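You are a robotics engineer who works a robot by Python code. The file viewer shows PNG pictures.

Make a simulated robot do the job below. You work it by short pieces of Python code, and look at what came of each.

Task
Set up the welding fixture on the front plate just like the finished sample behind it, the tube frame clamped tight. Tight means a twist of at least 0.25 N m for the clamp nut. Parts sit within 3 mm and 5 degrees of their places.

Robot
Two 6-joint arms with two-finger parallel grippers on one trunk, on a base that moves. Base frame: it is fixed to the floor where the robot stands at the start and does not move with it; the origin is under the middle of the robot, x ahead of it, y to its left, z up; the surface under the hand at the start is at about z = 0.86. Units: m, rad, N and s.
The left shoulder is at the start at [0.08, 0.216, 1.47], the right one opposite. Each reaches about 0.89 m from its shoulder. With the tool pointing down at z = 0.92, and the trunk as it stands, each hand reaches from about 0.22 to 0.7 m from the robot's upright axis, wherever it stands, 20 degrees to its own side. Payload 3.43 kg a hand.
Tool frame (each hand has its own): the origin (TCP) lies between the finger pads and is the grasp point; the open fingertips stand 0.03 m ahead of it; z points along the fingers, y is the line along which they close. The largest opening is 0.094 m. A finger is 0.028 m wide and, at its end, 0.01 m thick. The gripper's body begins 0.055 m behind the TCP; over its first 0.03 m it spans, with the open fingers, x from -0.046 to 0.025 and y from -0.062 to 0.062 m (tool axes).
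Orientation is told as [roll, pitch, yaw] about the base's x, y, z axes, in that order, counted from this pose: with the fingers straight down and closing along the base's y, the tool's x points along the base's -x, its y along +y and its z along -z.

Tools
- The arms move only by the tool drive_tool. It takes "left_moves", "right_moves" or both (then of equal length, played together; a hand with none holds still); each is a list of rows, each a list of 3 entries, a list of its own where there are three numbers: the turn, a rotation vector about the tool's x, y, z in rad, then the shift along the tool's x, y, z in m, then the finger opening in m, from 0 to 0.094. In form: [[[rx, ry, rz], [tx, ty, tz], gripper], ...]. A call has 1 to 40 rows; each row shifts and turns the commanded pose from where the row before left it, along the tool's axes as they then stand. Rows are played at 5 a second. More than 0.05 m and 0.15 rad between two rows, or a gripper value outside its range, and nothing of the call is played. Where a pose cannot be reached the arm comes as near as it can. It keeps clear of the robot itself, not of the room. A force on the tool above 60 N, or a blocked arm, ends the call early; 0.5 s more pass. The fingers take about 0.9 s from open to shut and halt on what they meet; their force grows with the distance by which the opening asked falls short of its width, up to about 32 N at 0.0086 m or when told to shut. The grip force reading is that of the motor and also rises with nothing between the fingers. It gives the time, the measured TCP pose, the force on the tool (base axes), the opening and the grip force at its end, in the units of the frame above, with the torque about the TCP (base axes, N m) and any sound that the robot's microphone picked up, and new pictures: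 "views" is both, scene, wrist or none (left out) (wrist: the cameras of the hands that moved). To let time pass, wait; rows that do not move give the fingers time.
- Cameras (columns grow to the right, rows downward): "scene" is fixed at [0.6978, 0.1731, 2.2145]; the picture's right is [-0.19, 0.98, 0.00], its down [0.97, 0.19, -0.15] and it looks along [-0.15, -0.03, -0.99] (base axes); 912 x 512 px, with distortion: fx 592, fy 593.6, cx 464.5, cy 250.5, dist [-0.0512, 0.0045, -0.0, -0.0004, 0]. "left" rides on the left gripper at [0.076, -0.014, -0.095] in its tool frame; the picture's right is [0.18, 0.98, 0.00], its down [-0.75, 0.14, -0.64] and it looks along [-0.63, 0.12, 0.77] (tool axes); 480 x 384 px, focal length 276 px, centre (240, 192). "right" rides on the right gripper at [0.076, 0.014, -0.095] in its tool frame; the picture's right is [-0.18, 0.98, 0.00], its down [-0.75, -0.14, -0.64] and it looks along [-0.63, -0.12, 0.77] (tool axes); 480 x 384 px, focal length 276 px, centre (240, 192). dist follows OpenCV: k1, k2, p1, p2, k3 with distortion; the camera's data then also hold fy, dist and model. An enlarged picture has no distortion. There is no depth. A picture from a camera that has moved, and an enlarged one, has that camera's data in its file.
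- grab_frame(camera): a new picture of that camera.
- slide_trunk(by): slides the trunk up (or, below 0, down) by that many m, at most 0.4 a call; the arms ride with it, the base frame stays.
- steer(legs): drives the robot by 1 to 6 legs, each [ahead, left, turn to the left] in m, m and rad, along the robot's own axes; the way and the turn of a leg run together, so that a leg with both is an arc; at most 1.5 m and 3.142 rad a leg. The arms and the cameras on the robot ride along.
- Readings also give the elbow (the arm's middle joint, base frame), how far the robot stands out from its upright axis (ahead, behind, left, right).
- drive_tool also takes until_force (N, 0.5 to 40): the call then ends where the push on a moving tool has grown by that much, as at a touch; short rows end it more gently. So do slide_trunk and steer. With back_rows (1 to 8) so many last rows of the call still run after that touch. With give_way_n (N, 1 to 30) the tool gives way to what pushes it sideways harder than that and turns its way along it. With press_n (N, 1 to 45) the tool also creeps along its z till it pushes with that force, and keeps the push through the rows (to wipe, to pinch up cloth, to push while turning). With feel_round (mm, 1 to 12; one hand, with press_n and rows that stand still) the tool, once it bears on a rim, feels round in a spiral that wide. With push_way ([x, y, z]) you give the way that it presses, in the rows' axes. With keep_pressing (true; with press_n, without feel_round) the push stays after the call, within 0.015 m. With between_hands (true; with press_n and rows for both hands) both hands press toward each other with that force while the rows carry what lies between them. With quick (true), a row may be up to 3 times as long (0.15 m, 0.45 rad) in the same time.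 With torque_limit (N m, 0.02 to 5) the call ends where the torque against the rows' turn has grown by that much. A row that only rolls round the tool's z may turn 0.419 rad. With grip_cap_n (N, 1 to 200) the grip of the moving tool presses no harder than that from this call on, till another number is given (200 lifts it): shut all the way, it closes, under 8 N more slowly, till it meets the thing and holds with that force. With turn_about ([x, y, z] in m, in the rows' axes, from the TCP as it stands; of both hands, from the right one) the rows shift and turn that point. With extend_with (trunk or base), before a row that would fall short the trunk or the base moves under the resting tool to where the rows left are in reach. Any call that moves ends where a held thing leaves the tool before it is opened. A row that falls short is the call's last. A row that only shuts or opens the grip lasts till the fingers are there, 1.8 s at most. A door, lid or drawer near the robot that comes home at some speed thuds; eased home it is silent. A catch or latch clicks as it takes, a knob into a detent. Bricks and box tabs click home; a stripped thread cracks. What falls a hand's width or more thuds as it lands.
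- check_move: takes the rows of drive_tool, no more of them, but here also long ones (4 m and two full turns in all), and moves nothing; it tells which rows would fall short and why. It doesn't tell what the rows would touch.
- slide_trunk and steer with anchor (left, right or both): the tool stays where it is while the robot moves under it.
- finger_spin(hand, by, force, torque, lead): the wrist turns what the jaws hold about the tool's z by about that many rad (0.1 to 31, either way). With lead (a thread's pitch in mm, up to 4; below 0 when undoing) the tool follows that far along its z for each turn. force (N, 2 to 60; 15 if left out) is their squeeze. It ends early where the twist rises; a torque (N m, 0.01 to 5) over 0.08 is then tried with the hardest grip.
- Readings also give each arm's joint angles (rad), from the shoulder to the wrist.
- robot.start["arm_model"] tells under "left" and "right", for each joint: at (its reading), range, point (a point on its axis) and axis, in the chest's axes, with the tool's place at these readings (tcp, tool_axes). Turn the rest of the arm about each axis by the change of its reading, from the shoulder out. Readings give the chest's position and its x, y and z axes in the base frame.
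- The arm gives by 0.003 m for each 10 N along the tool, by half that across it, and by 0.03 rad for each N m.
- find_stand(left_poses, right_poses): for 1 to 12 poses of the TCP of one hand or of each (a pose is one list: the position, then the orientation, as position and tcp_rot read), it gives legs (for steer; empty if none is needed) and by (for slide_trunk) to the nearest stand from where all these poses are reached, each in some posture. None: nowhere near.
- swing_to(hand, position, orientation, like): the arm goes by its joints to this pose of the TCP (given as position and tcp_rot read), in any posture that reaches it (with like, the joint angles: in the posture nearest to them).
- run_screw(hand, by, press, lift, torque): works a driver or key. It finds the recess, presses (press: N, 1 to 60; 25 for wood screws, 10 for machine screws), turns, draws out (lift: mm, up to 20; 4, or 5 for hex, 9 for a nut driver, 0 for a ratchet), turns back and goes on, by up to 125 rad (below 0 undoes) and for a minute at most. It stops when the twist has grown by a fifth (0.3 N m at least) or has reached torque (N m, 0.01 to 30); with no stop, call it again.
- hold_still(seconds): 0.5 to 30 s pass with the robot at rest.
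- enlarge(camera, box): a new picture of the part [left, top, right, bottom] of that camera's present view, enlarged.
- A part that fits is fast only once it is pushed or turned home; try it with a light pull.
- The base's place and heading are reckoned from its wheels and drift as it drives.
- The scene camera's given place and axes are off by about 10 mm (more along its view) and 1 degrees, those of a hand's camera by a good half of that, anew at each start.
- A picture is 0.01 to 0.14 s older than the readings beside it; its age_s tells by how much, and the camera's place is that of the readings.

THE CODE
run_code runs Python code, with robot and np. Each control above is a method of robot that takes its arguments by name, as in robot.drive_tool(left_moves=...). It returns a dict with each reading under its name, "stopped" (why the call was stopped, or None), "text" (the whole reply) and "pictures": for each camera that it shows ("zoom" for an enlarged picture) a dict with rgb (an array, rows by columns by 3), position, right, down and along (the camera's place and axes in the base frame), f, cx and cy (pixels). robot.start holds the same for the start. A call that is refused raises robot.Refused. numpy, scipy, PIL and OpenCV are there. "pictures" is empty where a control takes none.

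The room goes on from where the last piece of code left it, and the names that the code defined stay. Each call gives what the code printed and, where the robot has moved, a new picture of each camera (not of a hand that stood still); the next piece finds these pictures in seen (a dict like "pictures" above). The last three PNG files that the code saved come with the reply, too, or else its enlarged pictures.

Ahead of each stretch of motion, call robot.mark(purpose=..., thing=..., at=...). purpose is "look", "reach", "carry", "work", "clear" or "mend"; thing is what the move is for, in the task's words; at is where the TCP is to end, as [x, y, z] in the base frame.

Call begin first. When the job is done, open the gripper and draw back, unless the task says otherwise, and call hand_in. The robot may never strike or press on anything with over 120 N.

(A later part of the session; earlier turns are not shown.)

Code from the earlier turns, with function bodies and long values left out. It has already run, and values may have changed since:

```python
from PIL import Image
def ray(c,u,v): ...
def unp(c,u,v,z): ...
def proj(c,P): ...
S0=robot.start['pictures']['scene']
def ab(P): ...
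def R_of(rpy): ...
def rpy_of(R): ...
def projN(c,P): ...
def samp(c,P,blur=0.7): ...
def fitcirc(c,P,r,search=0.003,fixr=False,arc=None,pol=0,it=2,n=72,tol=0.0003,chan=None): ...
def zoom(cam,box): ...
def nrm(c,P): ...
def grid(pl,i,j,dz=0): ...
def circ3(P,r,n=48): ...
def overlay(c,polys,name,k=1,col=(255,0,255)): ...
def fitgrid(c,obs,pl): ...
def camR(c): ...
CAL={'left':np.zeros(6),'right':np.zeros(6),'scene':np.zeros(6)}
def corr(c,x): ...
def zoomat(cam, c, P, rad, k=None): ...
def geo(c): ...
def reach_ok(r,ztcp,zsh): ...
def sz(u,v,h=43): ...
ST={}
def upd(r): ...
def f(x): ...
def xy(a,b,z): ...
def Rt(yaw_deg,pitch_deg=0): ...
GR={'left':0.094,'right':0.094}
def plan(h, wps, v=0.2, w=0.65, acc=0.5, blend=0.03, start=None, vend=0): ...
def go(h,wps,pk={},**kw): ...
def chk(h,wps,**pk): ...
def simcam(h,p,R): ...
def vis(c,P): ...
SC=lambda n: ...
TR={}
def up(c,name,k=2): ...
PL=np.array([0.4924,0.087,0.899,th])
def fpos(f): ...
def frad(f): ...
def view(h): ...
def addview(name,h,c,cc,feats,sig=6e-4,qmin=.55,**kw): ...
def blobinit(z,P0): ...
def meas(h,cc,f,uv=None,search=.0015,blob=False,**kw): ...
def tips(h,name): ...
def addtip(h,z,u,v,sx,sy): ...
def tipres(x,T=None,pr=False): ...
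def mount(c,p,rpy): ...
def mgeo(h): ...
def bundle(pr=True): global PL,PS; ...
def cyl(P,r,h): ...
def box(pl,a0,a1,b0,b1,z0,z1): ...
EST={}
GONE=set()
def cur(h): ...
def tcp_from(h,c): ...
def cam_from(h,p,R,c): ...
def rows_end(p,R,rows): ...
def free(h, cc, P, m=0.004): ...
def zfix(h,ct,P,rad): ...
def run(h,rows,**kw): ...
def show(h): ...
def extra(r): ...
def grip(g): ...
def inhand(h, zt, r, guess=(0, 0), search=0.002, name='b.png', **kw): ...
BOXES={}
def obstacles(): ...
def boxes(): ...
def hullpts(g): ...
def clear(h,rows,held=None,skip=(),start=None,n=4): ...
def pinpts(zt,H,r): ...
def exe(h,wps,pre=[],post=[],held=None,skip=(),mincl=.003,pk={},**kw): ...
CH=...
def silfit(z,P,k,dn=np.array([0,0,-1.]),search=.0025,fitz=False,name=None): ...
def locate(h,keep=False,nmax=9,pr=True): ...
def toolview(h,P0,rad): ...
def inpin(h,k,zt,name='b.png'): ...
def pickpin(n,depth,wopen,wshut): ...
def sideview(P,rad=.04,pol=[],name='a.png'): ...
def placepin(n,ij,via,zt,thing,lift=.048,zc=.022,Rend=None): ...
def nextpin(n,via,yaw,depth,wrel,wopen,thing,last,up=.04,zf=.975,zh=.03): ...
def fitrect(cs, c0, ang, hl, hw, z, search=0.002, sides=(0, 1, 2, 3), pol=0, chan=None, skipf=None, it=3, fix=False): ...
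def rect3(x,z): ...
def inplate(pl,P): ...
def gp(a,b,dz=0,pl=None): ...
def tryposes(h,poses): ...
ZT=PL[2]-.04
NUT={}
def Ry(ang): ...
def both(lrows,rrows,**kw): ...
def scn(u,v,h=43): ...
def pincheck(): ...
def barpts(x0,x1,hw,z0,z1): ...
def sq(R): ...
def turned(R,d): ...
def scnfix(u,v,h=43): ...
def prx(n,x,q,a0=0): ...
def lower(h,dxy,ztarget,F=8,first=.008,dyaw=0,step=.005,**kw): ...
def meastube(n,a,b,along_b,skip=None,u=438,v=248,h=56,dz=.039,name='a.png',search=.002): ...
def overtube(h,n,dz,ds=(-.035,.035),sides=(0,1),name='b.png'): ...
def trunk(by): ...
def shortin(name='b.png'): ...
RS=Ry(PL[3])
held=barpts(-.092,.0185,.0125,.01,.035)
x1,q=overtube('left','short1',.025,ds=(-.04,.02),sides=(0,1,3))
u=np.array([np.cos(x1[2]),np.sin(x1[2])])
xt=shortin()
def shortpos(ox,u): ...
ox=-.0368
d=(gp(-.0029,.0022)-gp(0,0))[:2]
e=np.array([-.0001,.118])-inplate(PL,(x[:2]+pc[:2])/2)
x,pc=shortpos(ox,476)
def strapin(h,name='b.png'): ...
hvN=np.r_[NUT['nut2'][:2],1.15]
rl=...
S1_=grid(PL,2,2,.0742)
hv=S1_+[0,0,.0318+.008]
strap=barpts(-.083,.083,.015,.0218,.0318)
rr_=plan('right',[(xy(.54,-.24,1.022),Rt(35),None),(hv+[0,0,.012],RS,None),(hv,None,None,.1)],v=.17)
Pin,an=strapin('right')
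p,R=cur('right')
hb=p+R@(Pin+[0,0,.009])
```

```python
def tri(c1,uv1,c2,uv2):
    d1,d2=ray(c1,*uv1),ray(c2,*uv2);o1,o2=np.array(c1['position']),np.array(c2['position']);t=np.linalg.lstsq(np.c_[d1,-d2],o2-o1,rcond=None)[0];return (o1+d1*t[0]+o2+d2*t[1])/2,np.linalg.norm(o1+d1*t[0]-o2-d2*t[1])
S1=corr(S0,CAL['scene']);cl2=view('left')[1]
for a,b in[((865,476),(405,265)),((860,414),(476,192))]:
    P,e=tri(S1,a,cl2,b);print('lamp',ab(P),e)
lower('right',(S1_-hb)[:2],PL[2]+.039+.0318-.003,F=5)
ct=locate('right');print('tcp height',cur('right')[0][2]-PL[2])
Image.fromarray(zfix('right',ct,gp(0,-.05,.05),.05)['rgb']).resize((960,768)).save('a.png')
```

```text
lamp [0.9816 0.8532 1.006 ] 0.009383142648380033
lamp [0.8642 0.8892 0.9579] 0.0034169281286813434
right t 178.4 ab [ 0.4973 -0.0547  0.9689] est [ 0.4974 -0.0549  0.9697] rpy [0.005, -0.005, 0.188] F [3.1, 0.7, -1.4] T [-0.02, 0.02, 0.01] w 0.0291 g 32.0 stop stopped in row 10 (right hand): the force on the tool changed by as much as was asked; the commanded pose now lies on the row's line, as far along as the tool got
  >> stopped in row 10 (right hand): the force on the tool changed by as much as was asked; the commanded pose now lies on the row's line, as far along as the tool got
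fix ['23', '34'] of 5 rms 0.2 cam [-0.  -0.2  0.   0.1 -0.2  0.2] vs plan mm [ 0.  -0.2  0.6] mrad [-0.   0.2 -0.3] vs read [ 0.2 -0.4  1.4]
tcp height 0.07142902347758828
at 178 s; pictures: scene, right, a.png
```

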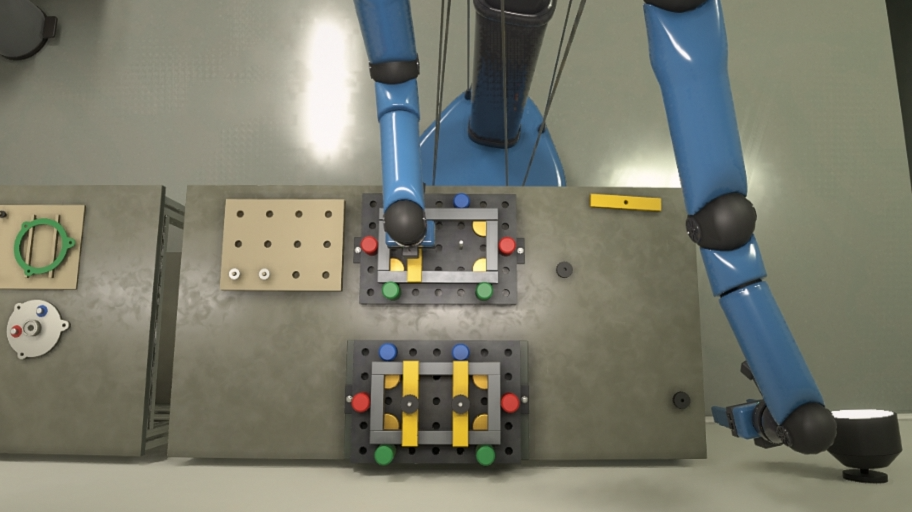

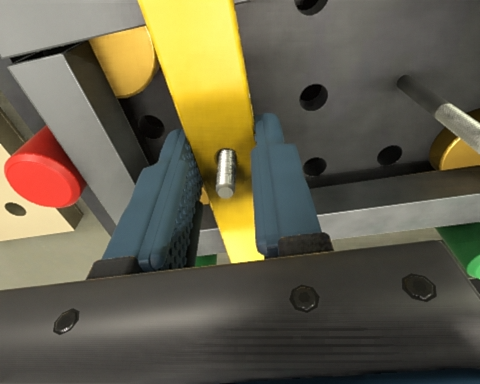

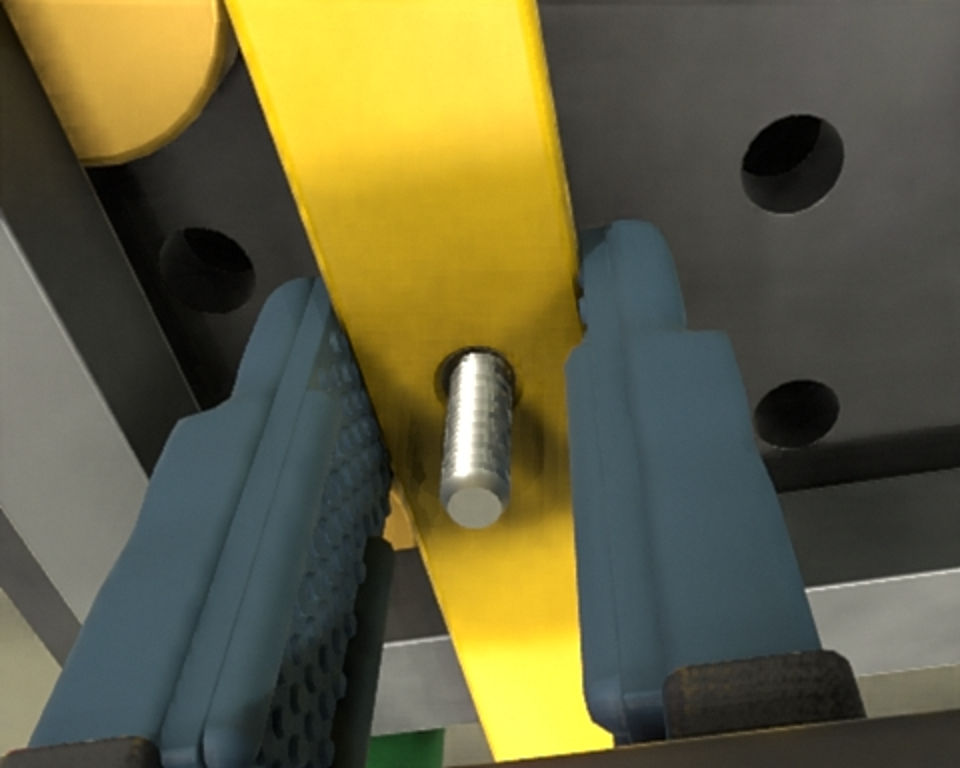

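```python
BOXES['s1']=(gp(0,-.05,.049),PL[3],.083,.015)
p,R=cur('right');robot.mark(purpose='clear',thing='clamp strap',at=(p+[0,0,.05]).tolist());run('right',grip(.042))
tw=TR['w1']+[0,0,.0245];robot.mark(purpose='reach',thing='washer',at=tw.tolist())
exe('right',[(p+[0,0,.052],None,None,.13),(xy(.52,-.2,1.01),None,None),(tw+[0,0,.05],RS,.038),(tw+[0,0,.022],None,None,.1)],pk=dict(v=.22,blend=.025))
ct=locate('right',keep=True)
z=zfix('right',ct,TR['w1'],.02);P,r_,q=fitcirc(z,TR['w1'],.012,search=.001);P2,r2,q2=fitcirc(z,TR['w1'],.0052,search=.001,arc=(1.2,5.5));print((P-TR['w1'])*1e3,r_,q,r2,q2);overlay(z,[circ3(P,r_),circ3(P-[0,0,.003],.0125),circ3(P,r2)],'b.png',2)
x=meastube('strap',0,-.05,False,search=.002) if False else None
c=scnfix(438,248,56);x,q=fitrect(c,gp(0,-.05),PL[3],.083,.015,PL[2]+.049,chan=CH['y'],pol=-1);prx('strap',x,q);overlay(c,[rect3(x,PL[2]+.049)],'a.png')
```

```text
right t 179.4 ab [ 0.4967 -0.055   0.9688] est [ 0.4974 -0.0552  0.9703] rpy [0.003, -0.003, 0.186] F [-0.4, 0.0, 0.0] T [0.0, 0.01, 0.04] w 0.0424 g 0.0 stop None
clear: [('hand', 's1', np.float64(5.9), 0), ('hand', 'w1', np.float64(10.7), 12), ('hand', 'stud', np.float64(14.4), 2), ('hand', 'sr', np.float64(25.0), 0)]
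right t 182.4 ab [ 0.5559 -0.3951  0.9405] est [ 0.5574 -0.3962  0.9397] rpy [-0.001, 0.0, 0.189] F [-0.5, 0.2, 0.3] T [0.0, 0.01, -0.01] w 0.0385 g 0.0 stop None
fix ['w0'] of 2 rms 0.1 cam [-0.4  0.5 -0.1 -0.3 -0.3 -0.2] vs plan mm [-1.2 -0.1  1. ] mrad [-1.  -0.9  3.8] vs read [ 0.4 -0.9  0.2]
[-0.0359 -0.2443  0.    ] 0.012357997307618355 0.9305555555555556 0.0045962817417694105 0.8055555555555556
scene ref 14 [ 0.06 -0.07] strap [ -1.2 -50. ] deg 0.29 [167.7  31.4] 0.93
at 182 s; pictures: scene, right, b.png, a.png
```

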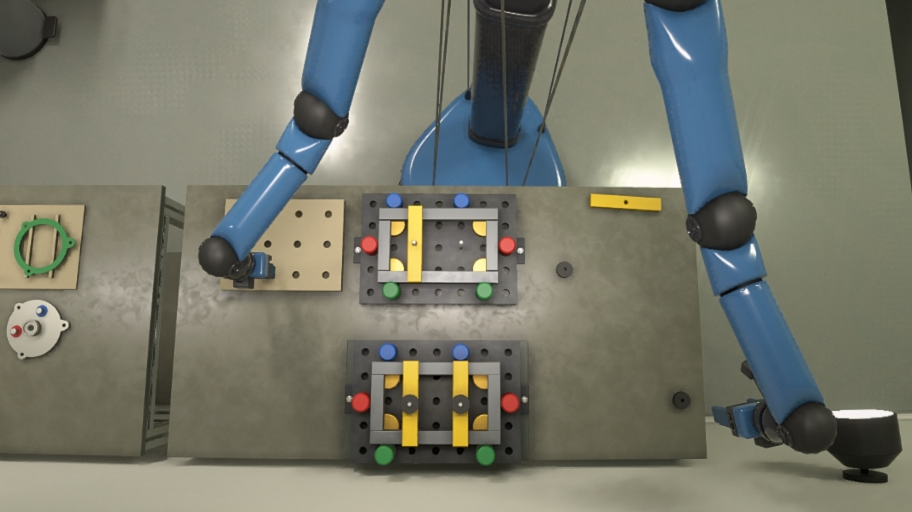

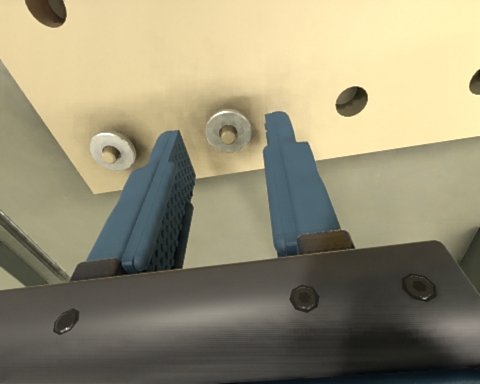

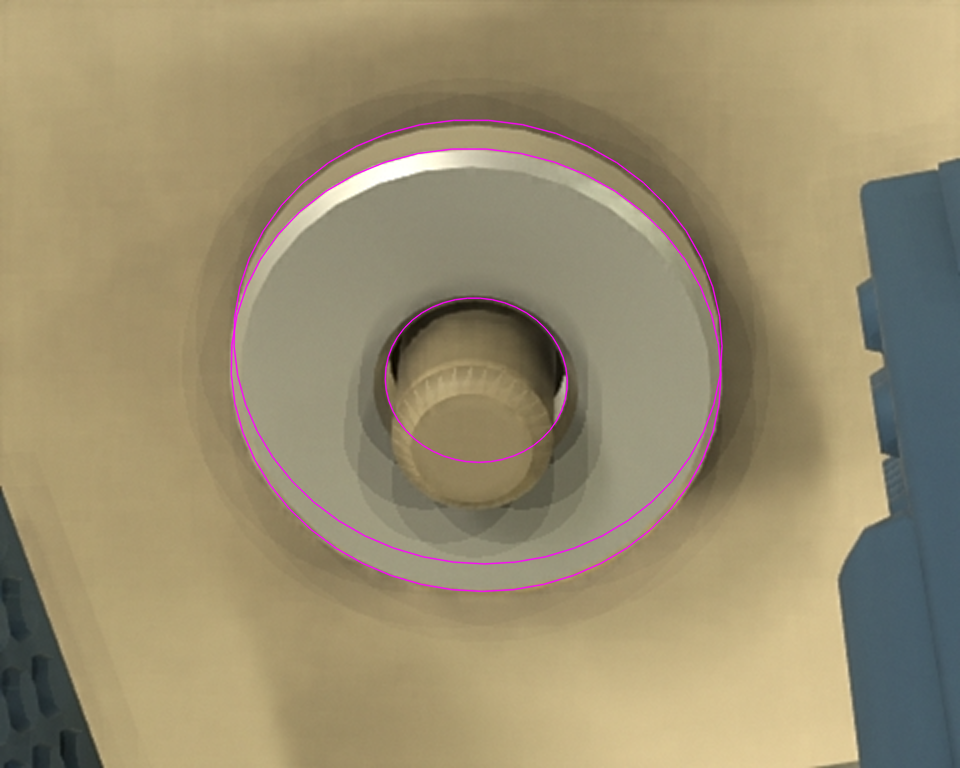

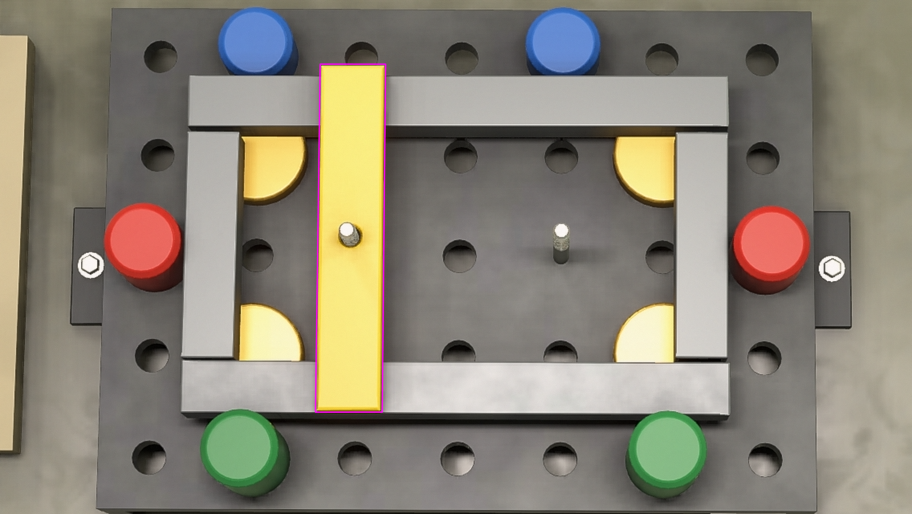

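```python
def washerin(zt=.0245,name='b.png'):
    z=toolview('right',np.array([0,0,zt]),.018)
    P,r_,q=fitcirc(z,[0,0,zt],.0123,search=.002,it=3);P2,r2,q2=fitcirc(z,P+[0,0,.0005],.0045,search=.0008,it=2)
    overlay(z,[circ3(P,r_),circ3(P2,r2)],name,2);print('washer in tool',(P*1e3).round(2),round(r_*1e3,2),round(q,2),'hole',(P2*1e3).round(2),round(r2*1e3,2),round(q2,2));return P,r_,q
tw=np.r_[P[:2],TR['w1'][2]+.0245]
exe('right',[(tw,None,.036)],post=grip(.018),skip=[('hand','w1')],pk=dict(v=.08))
assert ST['right_grasp_force']>10 and ST['right_width']>.022
GONE.add('w1');washerin(name='a.png')
p,R=cur('right');robot.mark(purpose='carry',thing='washer',at=gp(0,-.05,.049+.0305).tolist())
wpts=(np.concatenate([circ3([0,0,z],.0125,13) for z in(.0245,.028)]),.025);hv=S1_+[0,0,.028+.007]
exe('right',[(p+[0,0,.04],None,None,.1),(xy(.52,-.19,1.012),None,None),(hv+[0,0,.012],None,None),(hv,None,None,.1)],held=wpts,pk=dict(v=.2,blend=.025))
ct=locate('right',keep=True);Pin,r_,q=washerin();p,R=cur('right');hb=p+R@(Pin+[0,0,.0035]);print('hole - stud',(hb-S1_)*1e3)
```

```text
clear: [('hand', 'tray', np.float64(6.7), 2), ('hand', 'w0', np.float64(23.7), 2), ('hand', 'table', np.float64(28.7), 2), ('hand', 'r0', np.float64(166.8), 2)]
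right t 183.9 ab [ 0.5573 -0.3967  0.918 ] est [ 0.5573 -0.3964  0.9177] rpy [0.001, 0.002, 0.178] F [0.1, -0.2, 0.1] T [0.01, -0.01, -0.01] w 0.0238 g 20.1 stop None
washer in tool [-0.54 -0.35 24.5 ] 11.93 0.62 hole [-0.8  -0.16 25.  ] 5.18 0.79
clear: [('hand', 'tray', np.float64(9.6), 0), ('hand', 'stud', np.float64(9.9), 12), ('part', 'stud', np.float64(11.1), 12), ('part', 'tray', np.float64(11.6), 0)]
right t 187.0 ab [ 0.4996 -0.0538  1.0081] est [ 0.4983 -0.0551  1.0081] rpy [0.001, 0.002, 0.178] F [-0.5, -0.4, -0.7] T [0.02, -0.01, -0.01] w 0.0238 g 20.6 stop None
fix ['23', '21', '33', '34', '25'] of 7 rms 0.2 cam [ 0.5  0.  -1.5  0.   0.4  0.1] vs plan mm [1.1 1.  0. ] mrad [  1.1   2.3 -10.3] vs read [ 0.1 -0.4 -0. ]
washer in tool [-0.57 -0.14 24.5 ] 11.89 0.68 hole [-0.37 -0.08 25.  ] 4.62 0.89
hole - stud [1.6599 1.0072 7.0113]
at 187 s; pictures: scene, right, a.png, b.png
```

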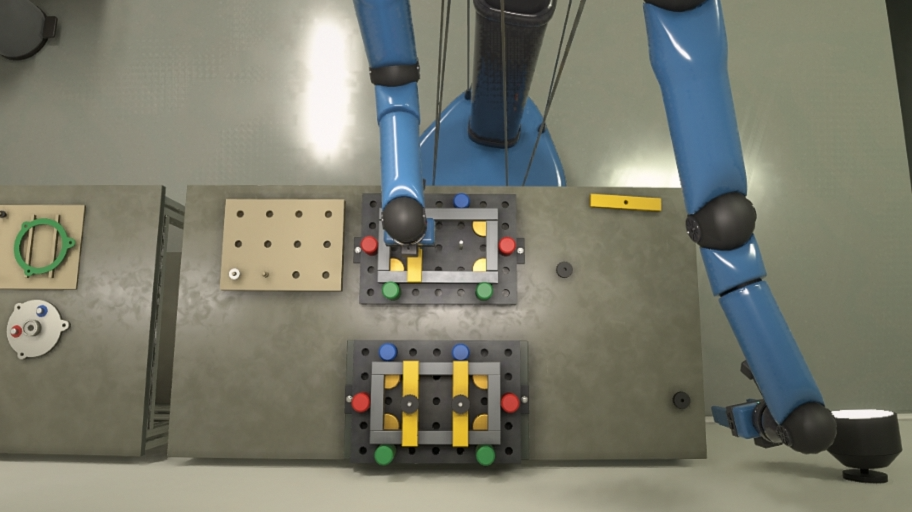

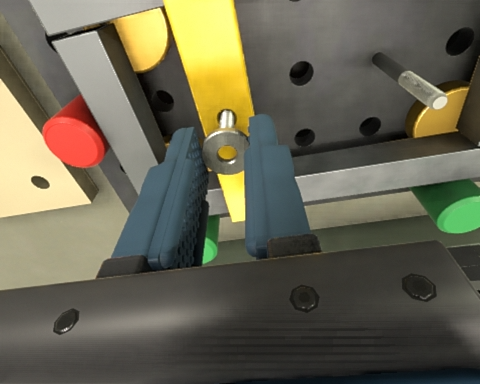

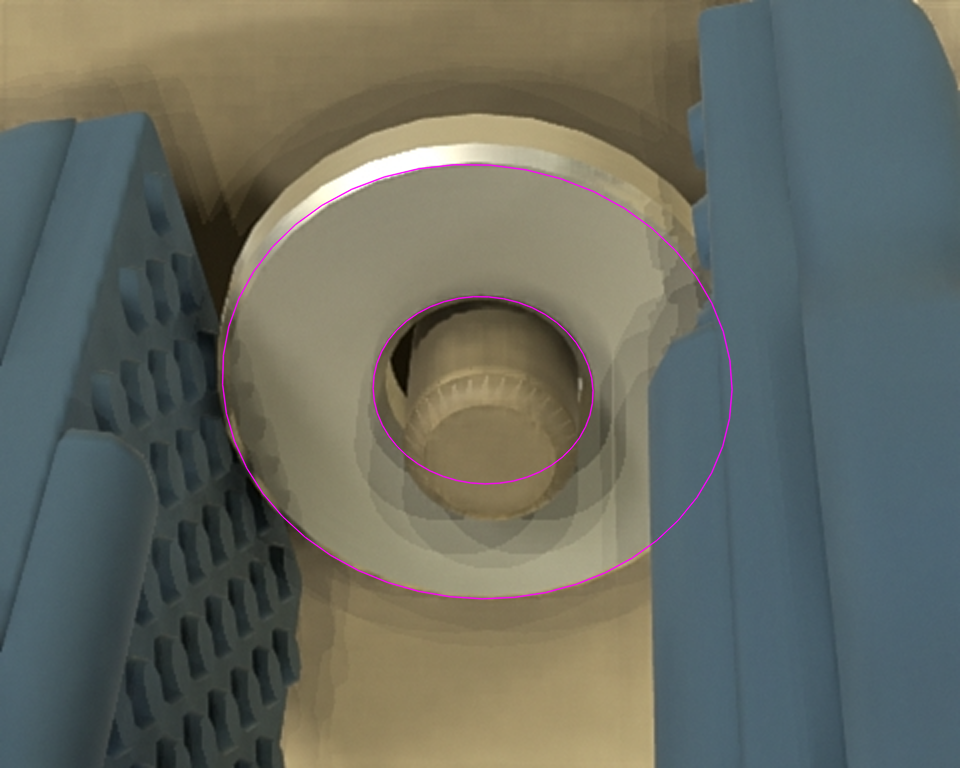

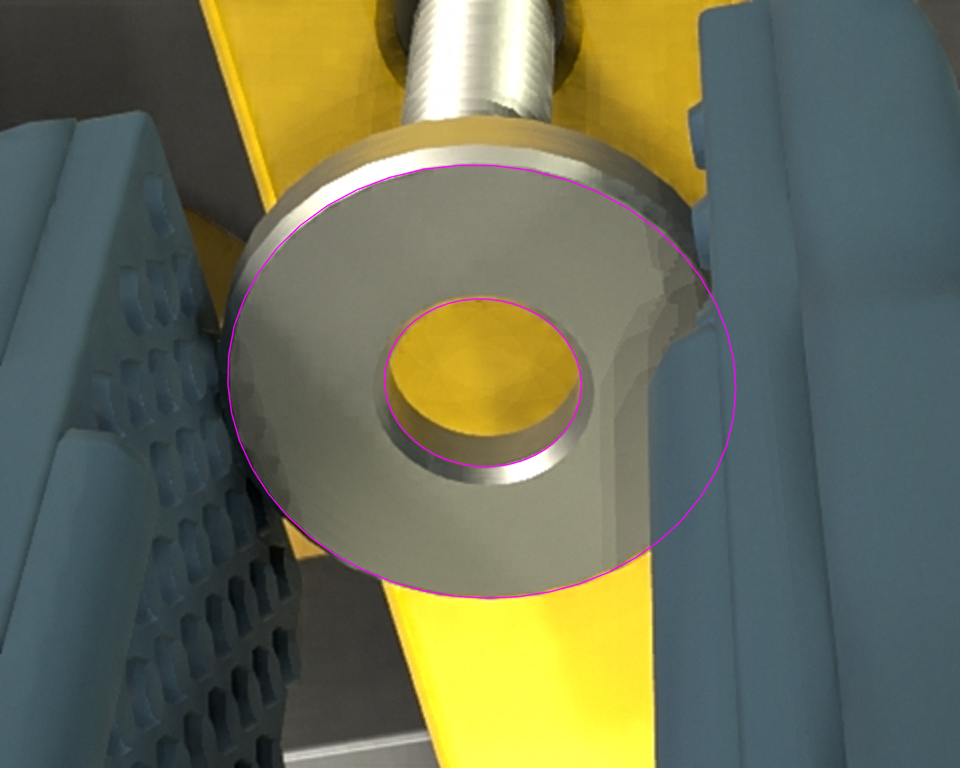

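```python
def centre(h,d,dz):
    p,R=cur(h);run(h,[[[0,0,0],(R.T@np.r_[np.array(d)*f,z]).tolist(),GR[h]] for f,z in[(.6,dz/2),(.4,dz/2)]]);return locate(h)
centre('right',(S1_-hb)[:2],-.0035);p,R=cur('right');hb=p+R@(Pin+[0,0,.0035]);print('hole - stud',(hb-S1_)*1e3)
assert np.linalg.norm((hb-S1_)[:2])<.0013
lower('right',(S1_-hb)[:2]*.7,PL[2]+.049+.0305,F=4,first=.003)
ct=locate('right');print('tcp height',cur('right')[0][2]-PL[2]);washerin();
```

```text
right t 187.8 ab [ 0.4987 -0.0542  1.004 ] est [ 0.4978 -0.0549  1.0046] rpy [0.001, 0.002, 0.178] F [0.5, 0.4, -0.6] T [0.0, -0.03, 0.01] w 0.0238 g 20.7 stop None
fix ['23', '21', '33', '34', '25'] of 7 rms 0.2 cam [-0.  -0.4  0.2  0.1 -0.4  0.4] vs plan mm [ 0.8  0.  -0.5] mrad [-0.9 -0.3  0.1] vs read [-0.  -0.9  0.1]
hole - stud [ 0.7725 -0.0158  3.0006]
right t 189.8 ab [ 0.498  -0.0543  0.9808] est [ 0.4977 -0.0549  0.9804] rpy [0.001, 0.002, 0.178] F [-0.5, 0.6, 1.4] T [0.01, -0.03, 0.03] w 0.0238 g 20.8 stop stopped in row 6 (right hand): the force on the tool changed by as much as was asked; the commanded pose now lies on the row's line, as far along as the tool got
  >> stopped in row 6 (right hand): the force on the tool changed by as much as was asked; the commanded pose now lies on the row's line, as far along as the tool got
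fix ['23', '21', '33', '34'] of 7 rms 0.3 cam [-0.   0.6 -0.7 -0.2 -0.3  0.1] vs plan mm [-0.2 -0.6  0.5] mrad [-0.2 -0.2 -0.3] vs read [-0.4 -1.2  0.1]
tcp height 0.08199980902040505
washer in tool [-0.65 -0.03 24.5 ] 11.96 0.61 hole [-0.69  0.82 25.  ] 4.41 0.75
at 190 s; pictures: scene, right, b.png
```

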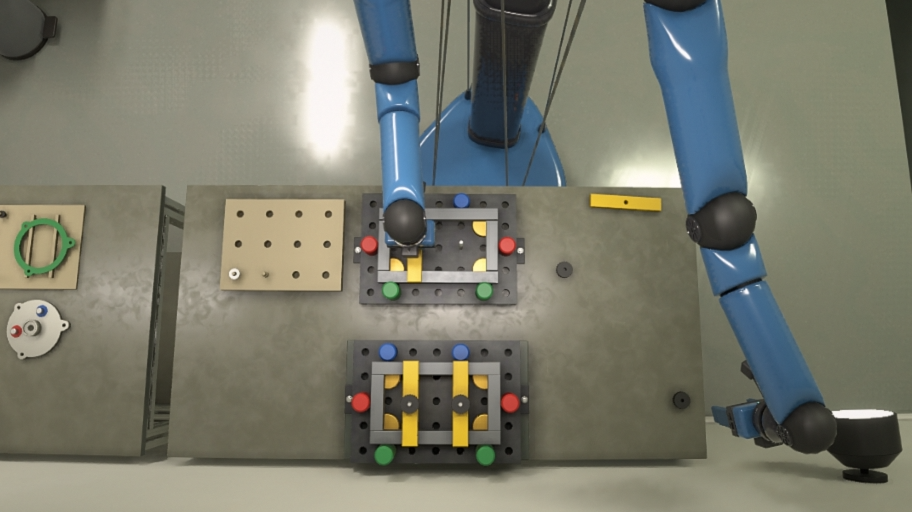

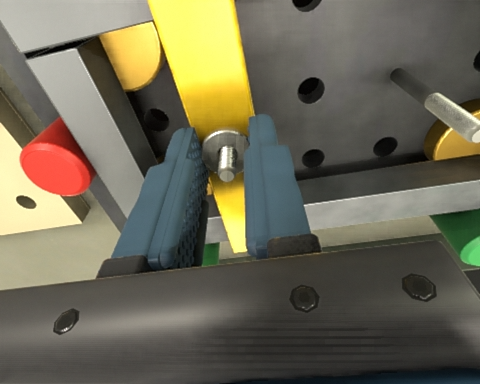

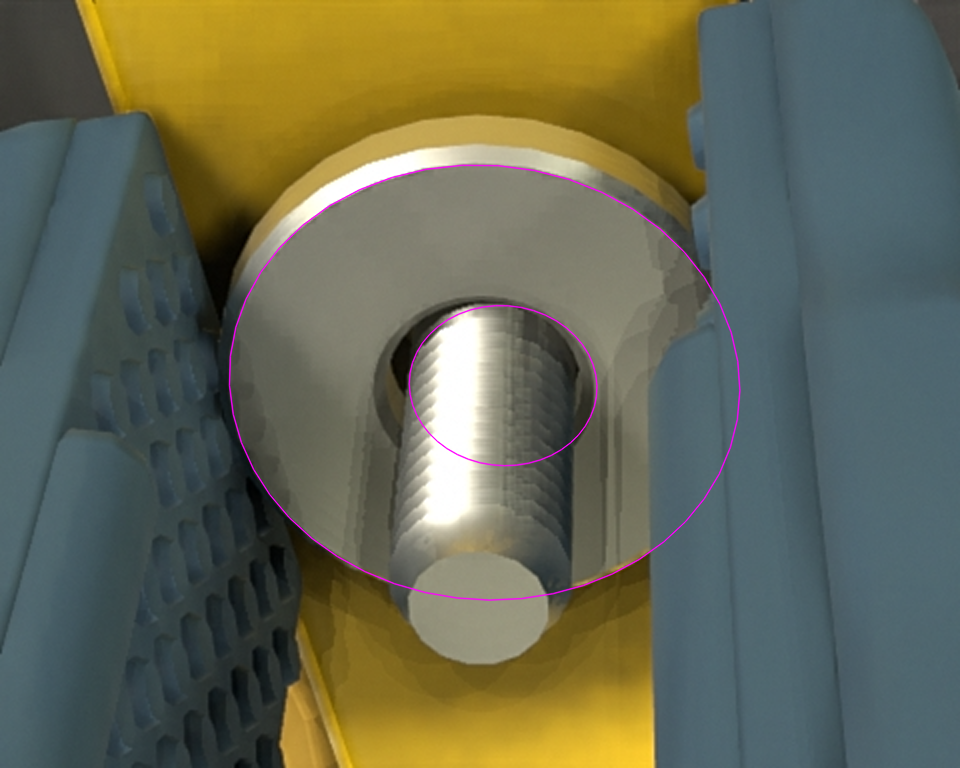

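```python
BOXES['s1']=(gp(0,-.05,.051),PL[3],.083,.015)
p,R=cur('right');park=xy(.615,-.475,1.17);robot.mark(purpose='clear',thing='washer',at=park.tolist())
run('right',[[[0,0,0],[0,0,-.001],.036]]*2)
p,R=cur('right')
exe('right',[(p+[0,0,.04],None,None,.12),(xy(.56,-.30,1.035),None,None),(park,None,.04)],skip=[('hand','s1')],pk=dict(v=.24,blend=.025))
c=scnfix(438,248,43);overlay(c,[circ3(gp(0,-.05,.054),.012)],'a.png')
for dz in(.21,.22,.23): print(dz,tryposes('left',[(np.r_[NUT['nut2'][:2],.89+dz],Rt(10))]))
```

```text
right t 190.8 ab [ 0.4981 -0.056   0.9832] est [ 0.4974 -0.0555  0.9829] rpy [0.001, 0.002, 0.178] F [1.1, -0.2, 0.3] T [-0.01, -0.01, 0.03] w 0.0359 g 0.1 stop None
clear: [('hand', 'stud', np.float64(12.8), 1), ('hand', 'sr', np.float64(32.4), 0), ('hand', 'front', np.float64(45.4), 0), ('hand', 'y0', np.float64(45.7), 0)]
right t 194.6 ab [ 0.6167 -0.473   1.1725] est [ 0.615 -0.475  1.17 ] rpy [0.002, 0.002, 0.182] F [-0.3, -0.8, 0.9] T [0.0, 0.0, -0.02] w 0.0433 g 0.1 stop None
scene ref 8 [0.1  0.01] 0.21 every row is in reach
0.22 every row is in reach
0.23 every row is in reach
at 195 s; pictures: scene, right, a.png
```

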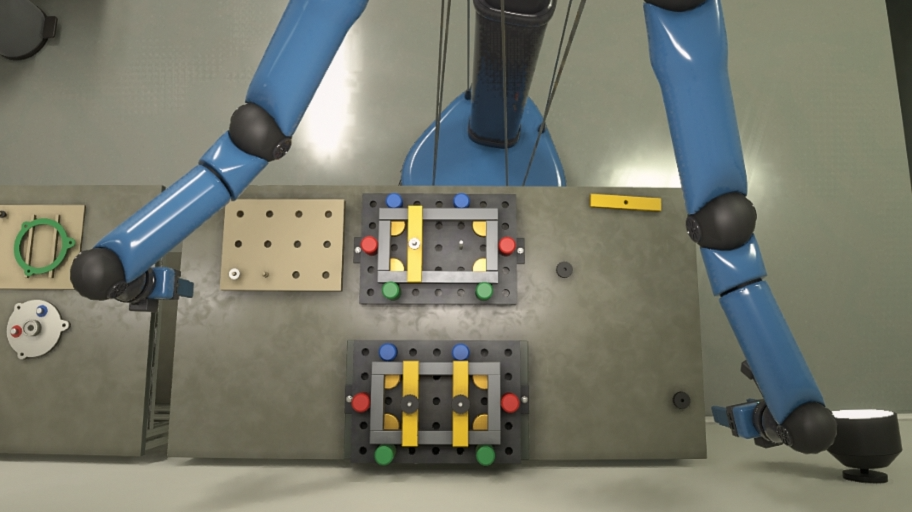

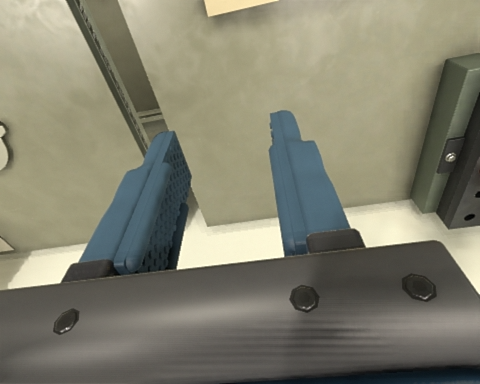

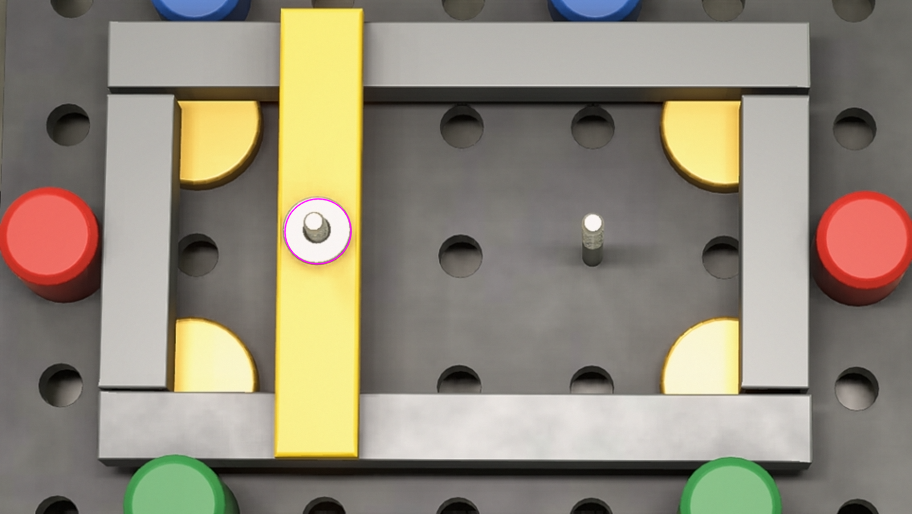

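```python
robot.mark(purpose='reach',thing='clamp nut',at=[*NUT['nut2'][:2],ZT+.0335])
trunk(-.225)
def overnut(n,name='b.png'):
    c,cc=view('left');p,R=tcp_from('left',cc);pm=np.array(ST['left_position']);EST['left']=(np.r_[p[:2],(p[2]+pm[2])/2],R)
    z=zoomat('left',cc,NUT[n],.026);P0=blobinit(z,NUT[n]);P,r_,q=fitcirc(z,P0,.0043,search=.0015,pol=1);P2,r2,q2=fitcirc(z,P,.0178,search=.001)
    print(n,(P-NUT[n])*1e3,r_,q,'rim',(P2-P)*1e3,r2,q2,'rpy',rpy_of(R));overlay(z,[circ3(P,r_),circ3(P2,r2)],name,2);return P
Pn=overnut('nut2')
xs_=[meastube('short left',0,.117,False,u=476,h=43,search=.0012)]
```

```text
left t 197.8 ab [0.832  0.5384 0.9265] est [0.8363 0.5368 0.925 ] rpy [0.001, -0.001, 0.367] F [1.5, 0.1, -0.3] T [-0.02, -0.01, -0.01] w 0.0562 g 0.0 stop None
right t 197.8 ab [ 0.6162 -0.4736  0.9483] est [ 0.615 -0.475  0.945] rpy [0.0, 0.0, 0.182] F [-0.4, 0.4, 0.6] T [0.06, -0.01, 0.04] w 0.0402 g 0.0 stop None
[-0.606, 0.234]
nut2 [-0.4474  0.7808  0.    ] 0.0042962483827788745 1.0 rim [-0.0723  0.0176  0.    ] 0.01770720277990509 0.875 rpy [-0.0006 -0.0034  0.3659]
scene ref 5 [0.14 0.03] short left [ -0.2 117.4] deg -0.39 [108.9  24.2] 1.0
at 198 s; pictures: scene, right, left, b.png, a.png
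```

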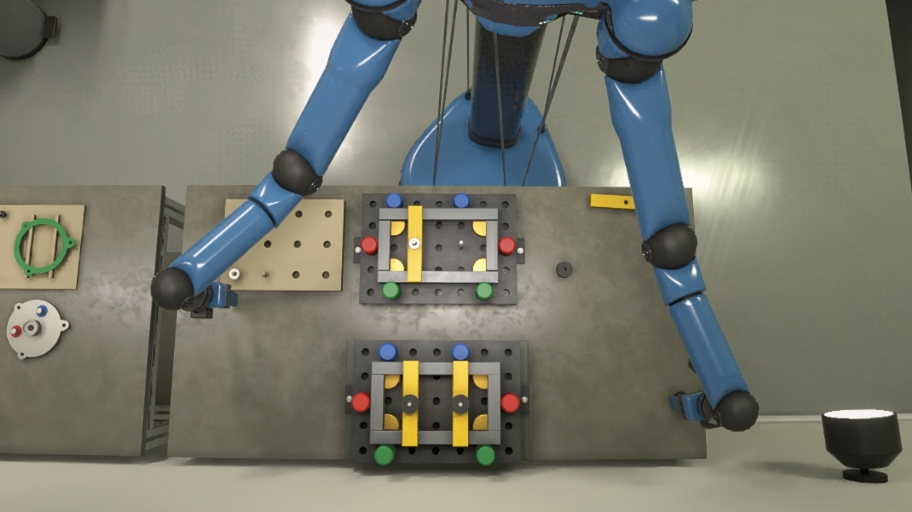

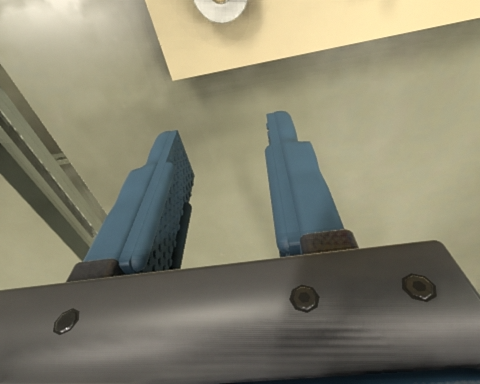

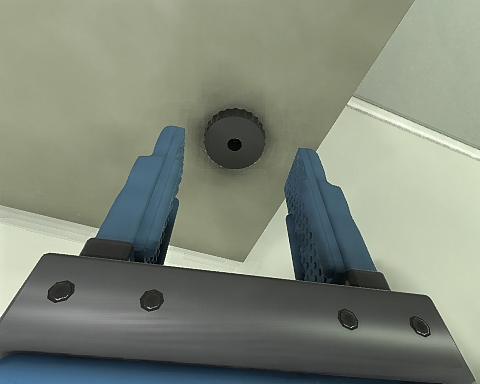

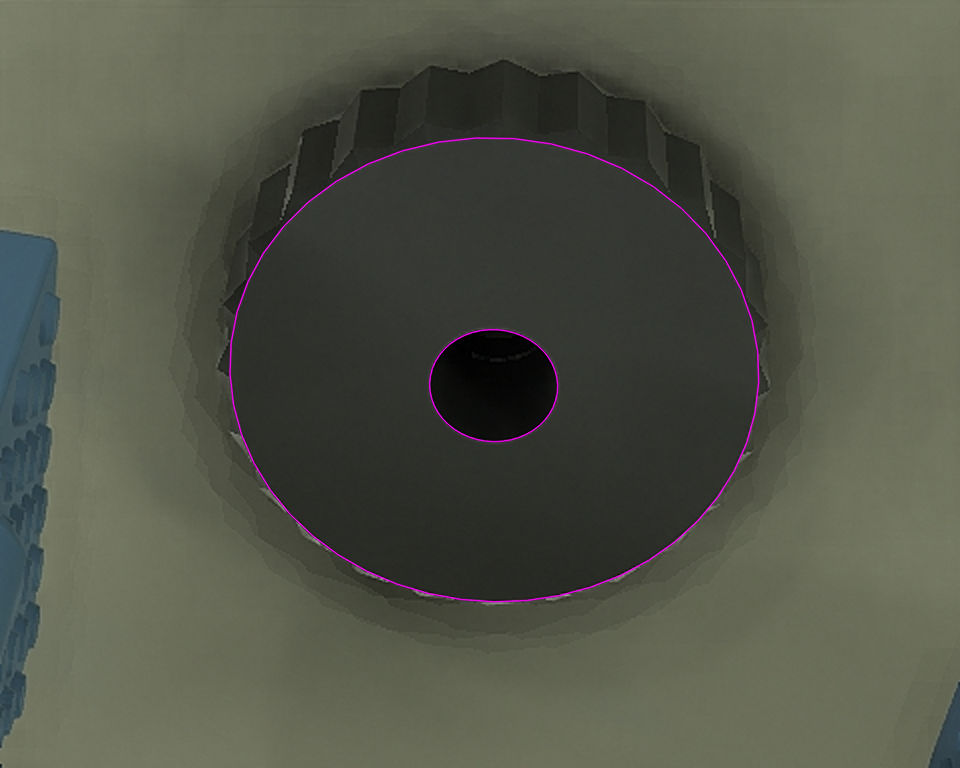

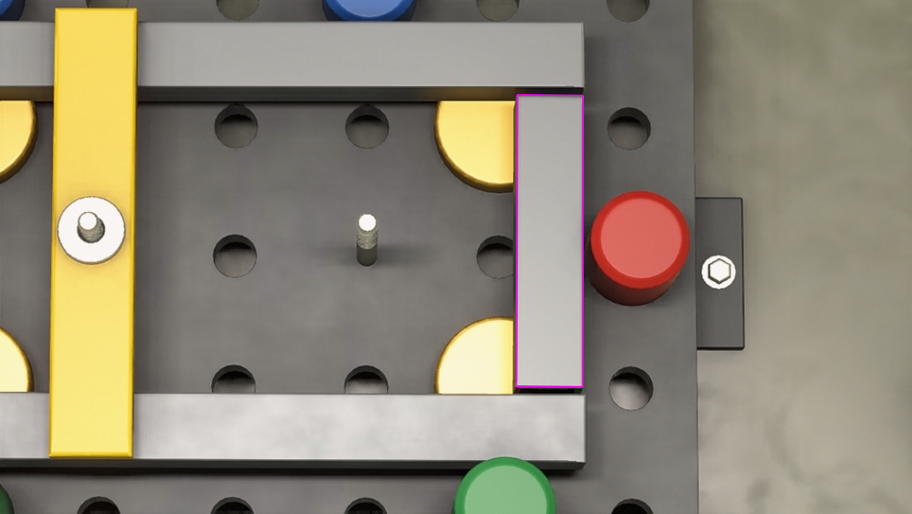

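```python
def nutin(zt,name='b.png'):
    z=toolview('left',np.array([0,0,zt]),.026);P0=blobinit(z,np.array([0,0,zt]))
    P,r_,q=fitcirc(z,P0,.0043,search=.0015,pol=1,it=3);P2,r2,q2=fitcirc(z,P,.0177,search=.0007);m=corr(mgeo('left'),CAL['left'])['position']
    Ps=m+(P-m)*.0177/r2
    overlay(z,[circ3(P,r_),circ3(P2,r2)],name,2);print('nut in tool',(P*1e3).round(2),round(r_*1e3,2),round(q,2),'rim',round(r2*1e3,2),round(q2,2),'by rim',(Ps*1e3).round(2));return P,Ps
exe('left',[(np.r_[Pn[:2],ZT+.0335],None,.05)],skip=['table','nut2'],pk=dict(v=.08))
P,Ps=nutin(.0165);print(tcp_from('left',view('left')[1])[0][2]-ZT)
```

```text
clear: [('hand', 'nut1', np.float64(275.0), 2), ('hand', 'sample', np.float64(303.4), 2), ('hand', 'strapL', np.float64(343.4), 2), ('hand', 'plate', np.float64(344.6), 2)]
left t 198.8 ab [0.8356 0.5374 0.8929] est [0.836  0.5376 0.8924] rpy [0.001, 0.002, 0.367] F [0.0, -1.3, 0.6] T [0.0, 0.0, 0.01] w 0.0504 g 0.1 stop None
nut in tool [ 0.11  0.22 16.5 ] 4.32 1.0 rim 17.82 0.97 by rim [ 0.63  0.14 15.78]
0.03352931856148256
at 199 s; pictures: scene, left, b.png
```

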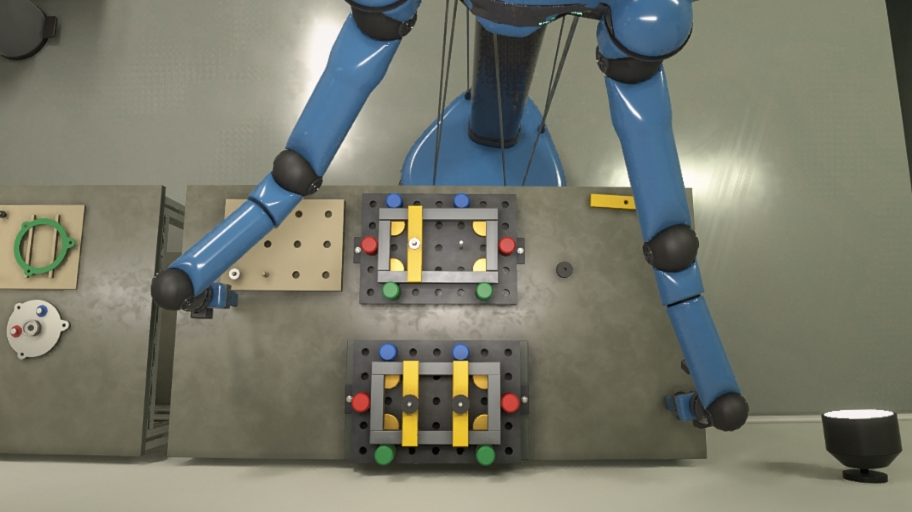

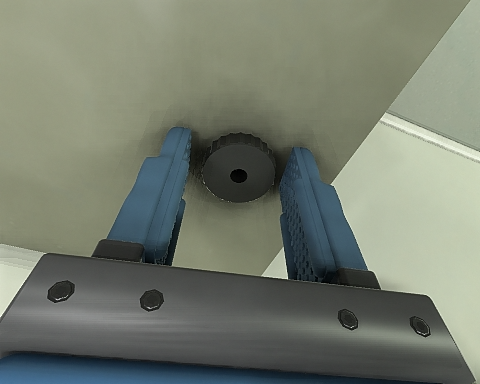

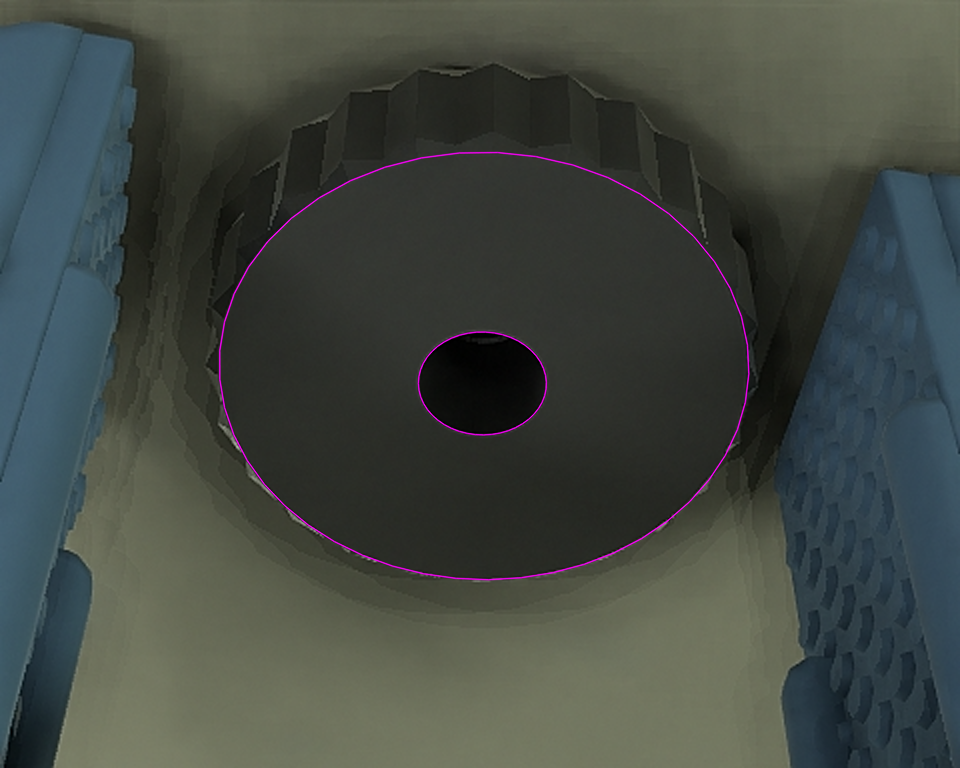

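```python
run('left',grip(.026));assert ST['left_grasp_force']>15 and ST['left_width']>.033
del BOXES['nut2'];robot.mark(purpose='carry',thing='clamp nut',at=(S1_+[0,0,.0335]).tolist())
trunk(.225)
npts=(np.concatenate([circ3([0,0,z],r,13) for z,r in((.0165,.019),(.028,.019),(.0335,.012))]),.038);hv=S1_+[0,0,.0335+.007]
exe('left',[(xy(.62,.22,1.03),None,None),(hv+[0,0,.013],Rt(0),None),(hv,None,None,.1)],held=npts,pk=dict(v=.2,blend=.03))
ct=locate('left',keep=True);Pin,Ps=nutin(.0165);p,R=cur('left');hb=p+R@(Pin+[0,0,.017]);print('hole - stud',(hb-S1_)*1e3,rpy_of(R))
```

```text
left t 199.5 ab [0.8355 0.537  0.8921] est [0.836  0.5376 0.8924] rpy [0.001, 0.002, 0.367] F [-0.2, 1.4, -0.4] T [-0.02, -0.01, 0.0] w 0.0366 g 32.4 stop None
left t 203.0 ab [0.8346 0.5372 1.116 ] est [0.836  0.5376 1.1174] rpy [0.001, 0.002, 0.367] F [0.9, -0.3, -0.9] T [0.0, 0.03, -0.02] w 0.0366 g 31.6 stop None
right t 203.0 ab [ 0.6178 -0.4739  1.1712] est [ 0.615 -0.475  1.17 ] rpy [0.002, 0.002, 0.182] F [0.1, -0.3, 0.7] T [-0.01, -0.01, 0.02] w 0.0402 g 0.1 stop None
[-0.831, 0.009]
clear: [('part', 'stud', np.float64(10.8), 19), ('hand', 'stud', np.float64(18.4), 19), ('part', 's1', np.float64(30.2), 19), ('hand', 's1', np.float64(33.9), 19)]
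left t 207.5 ab [ 0.4975 -0.0558  1.0158] est [ 0.4983 -0.0551  1.0136] rpy [-0.004, 0.003, 0.189] F [0.5, -0.4, -0.4] T [0.03, 0.01, -0.03] w 0.0366 g 32.1 stop None
fix ['13', '21', '23', '14', '30', '34', '25', '40'] of 13 rms 0.8 cam [ 0.3  0.  -0.3 -0.2  1.  -1.6] vs plan mm [-0.4 -0.9  1.2] mrad [-5.5  1.7  3.3] vs read [ 0.3 -0.1 -1.1]
nut in tool [-0.87 -0.25 16.5 ] 4.34 1.0 rim 17.85 0.93 by rim [-0.18 -0.36 15.56]
hole - stud [ 0.489  -1.1505  8.163 ] [-0.0051  0.0027  0.1907]
at 207 s; pictures: scene, right, left, b.png
```

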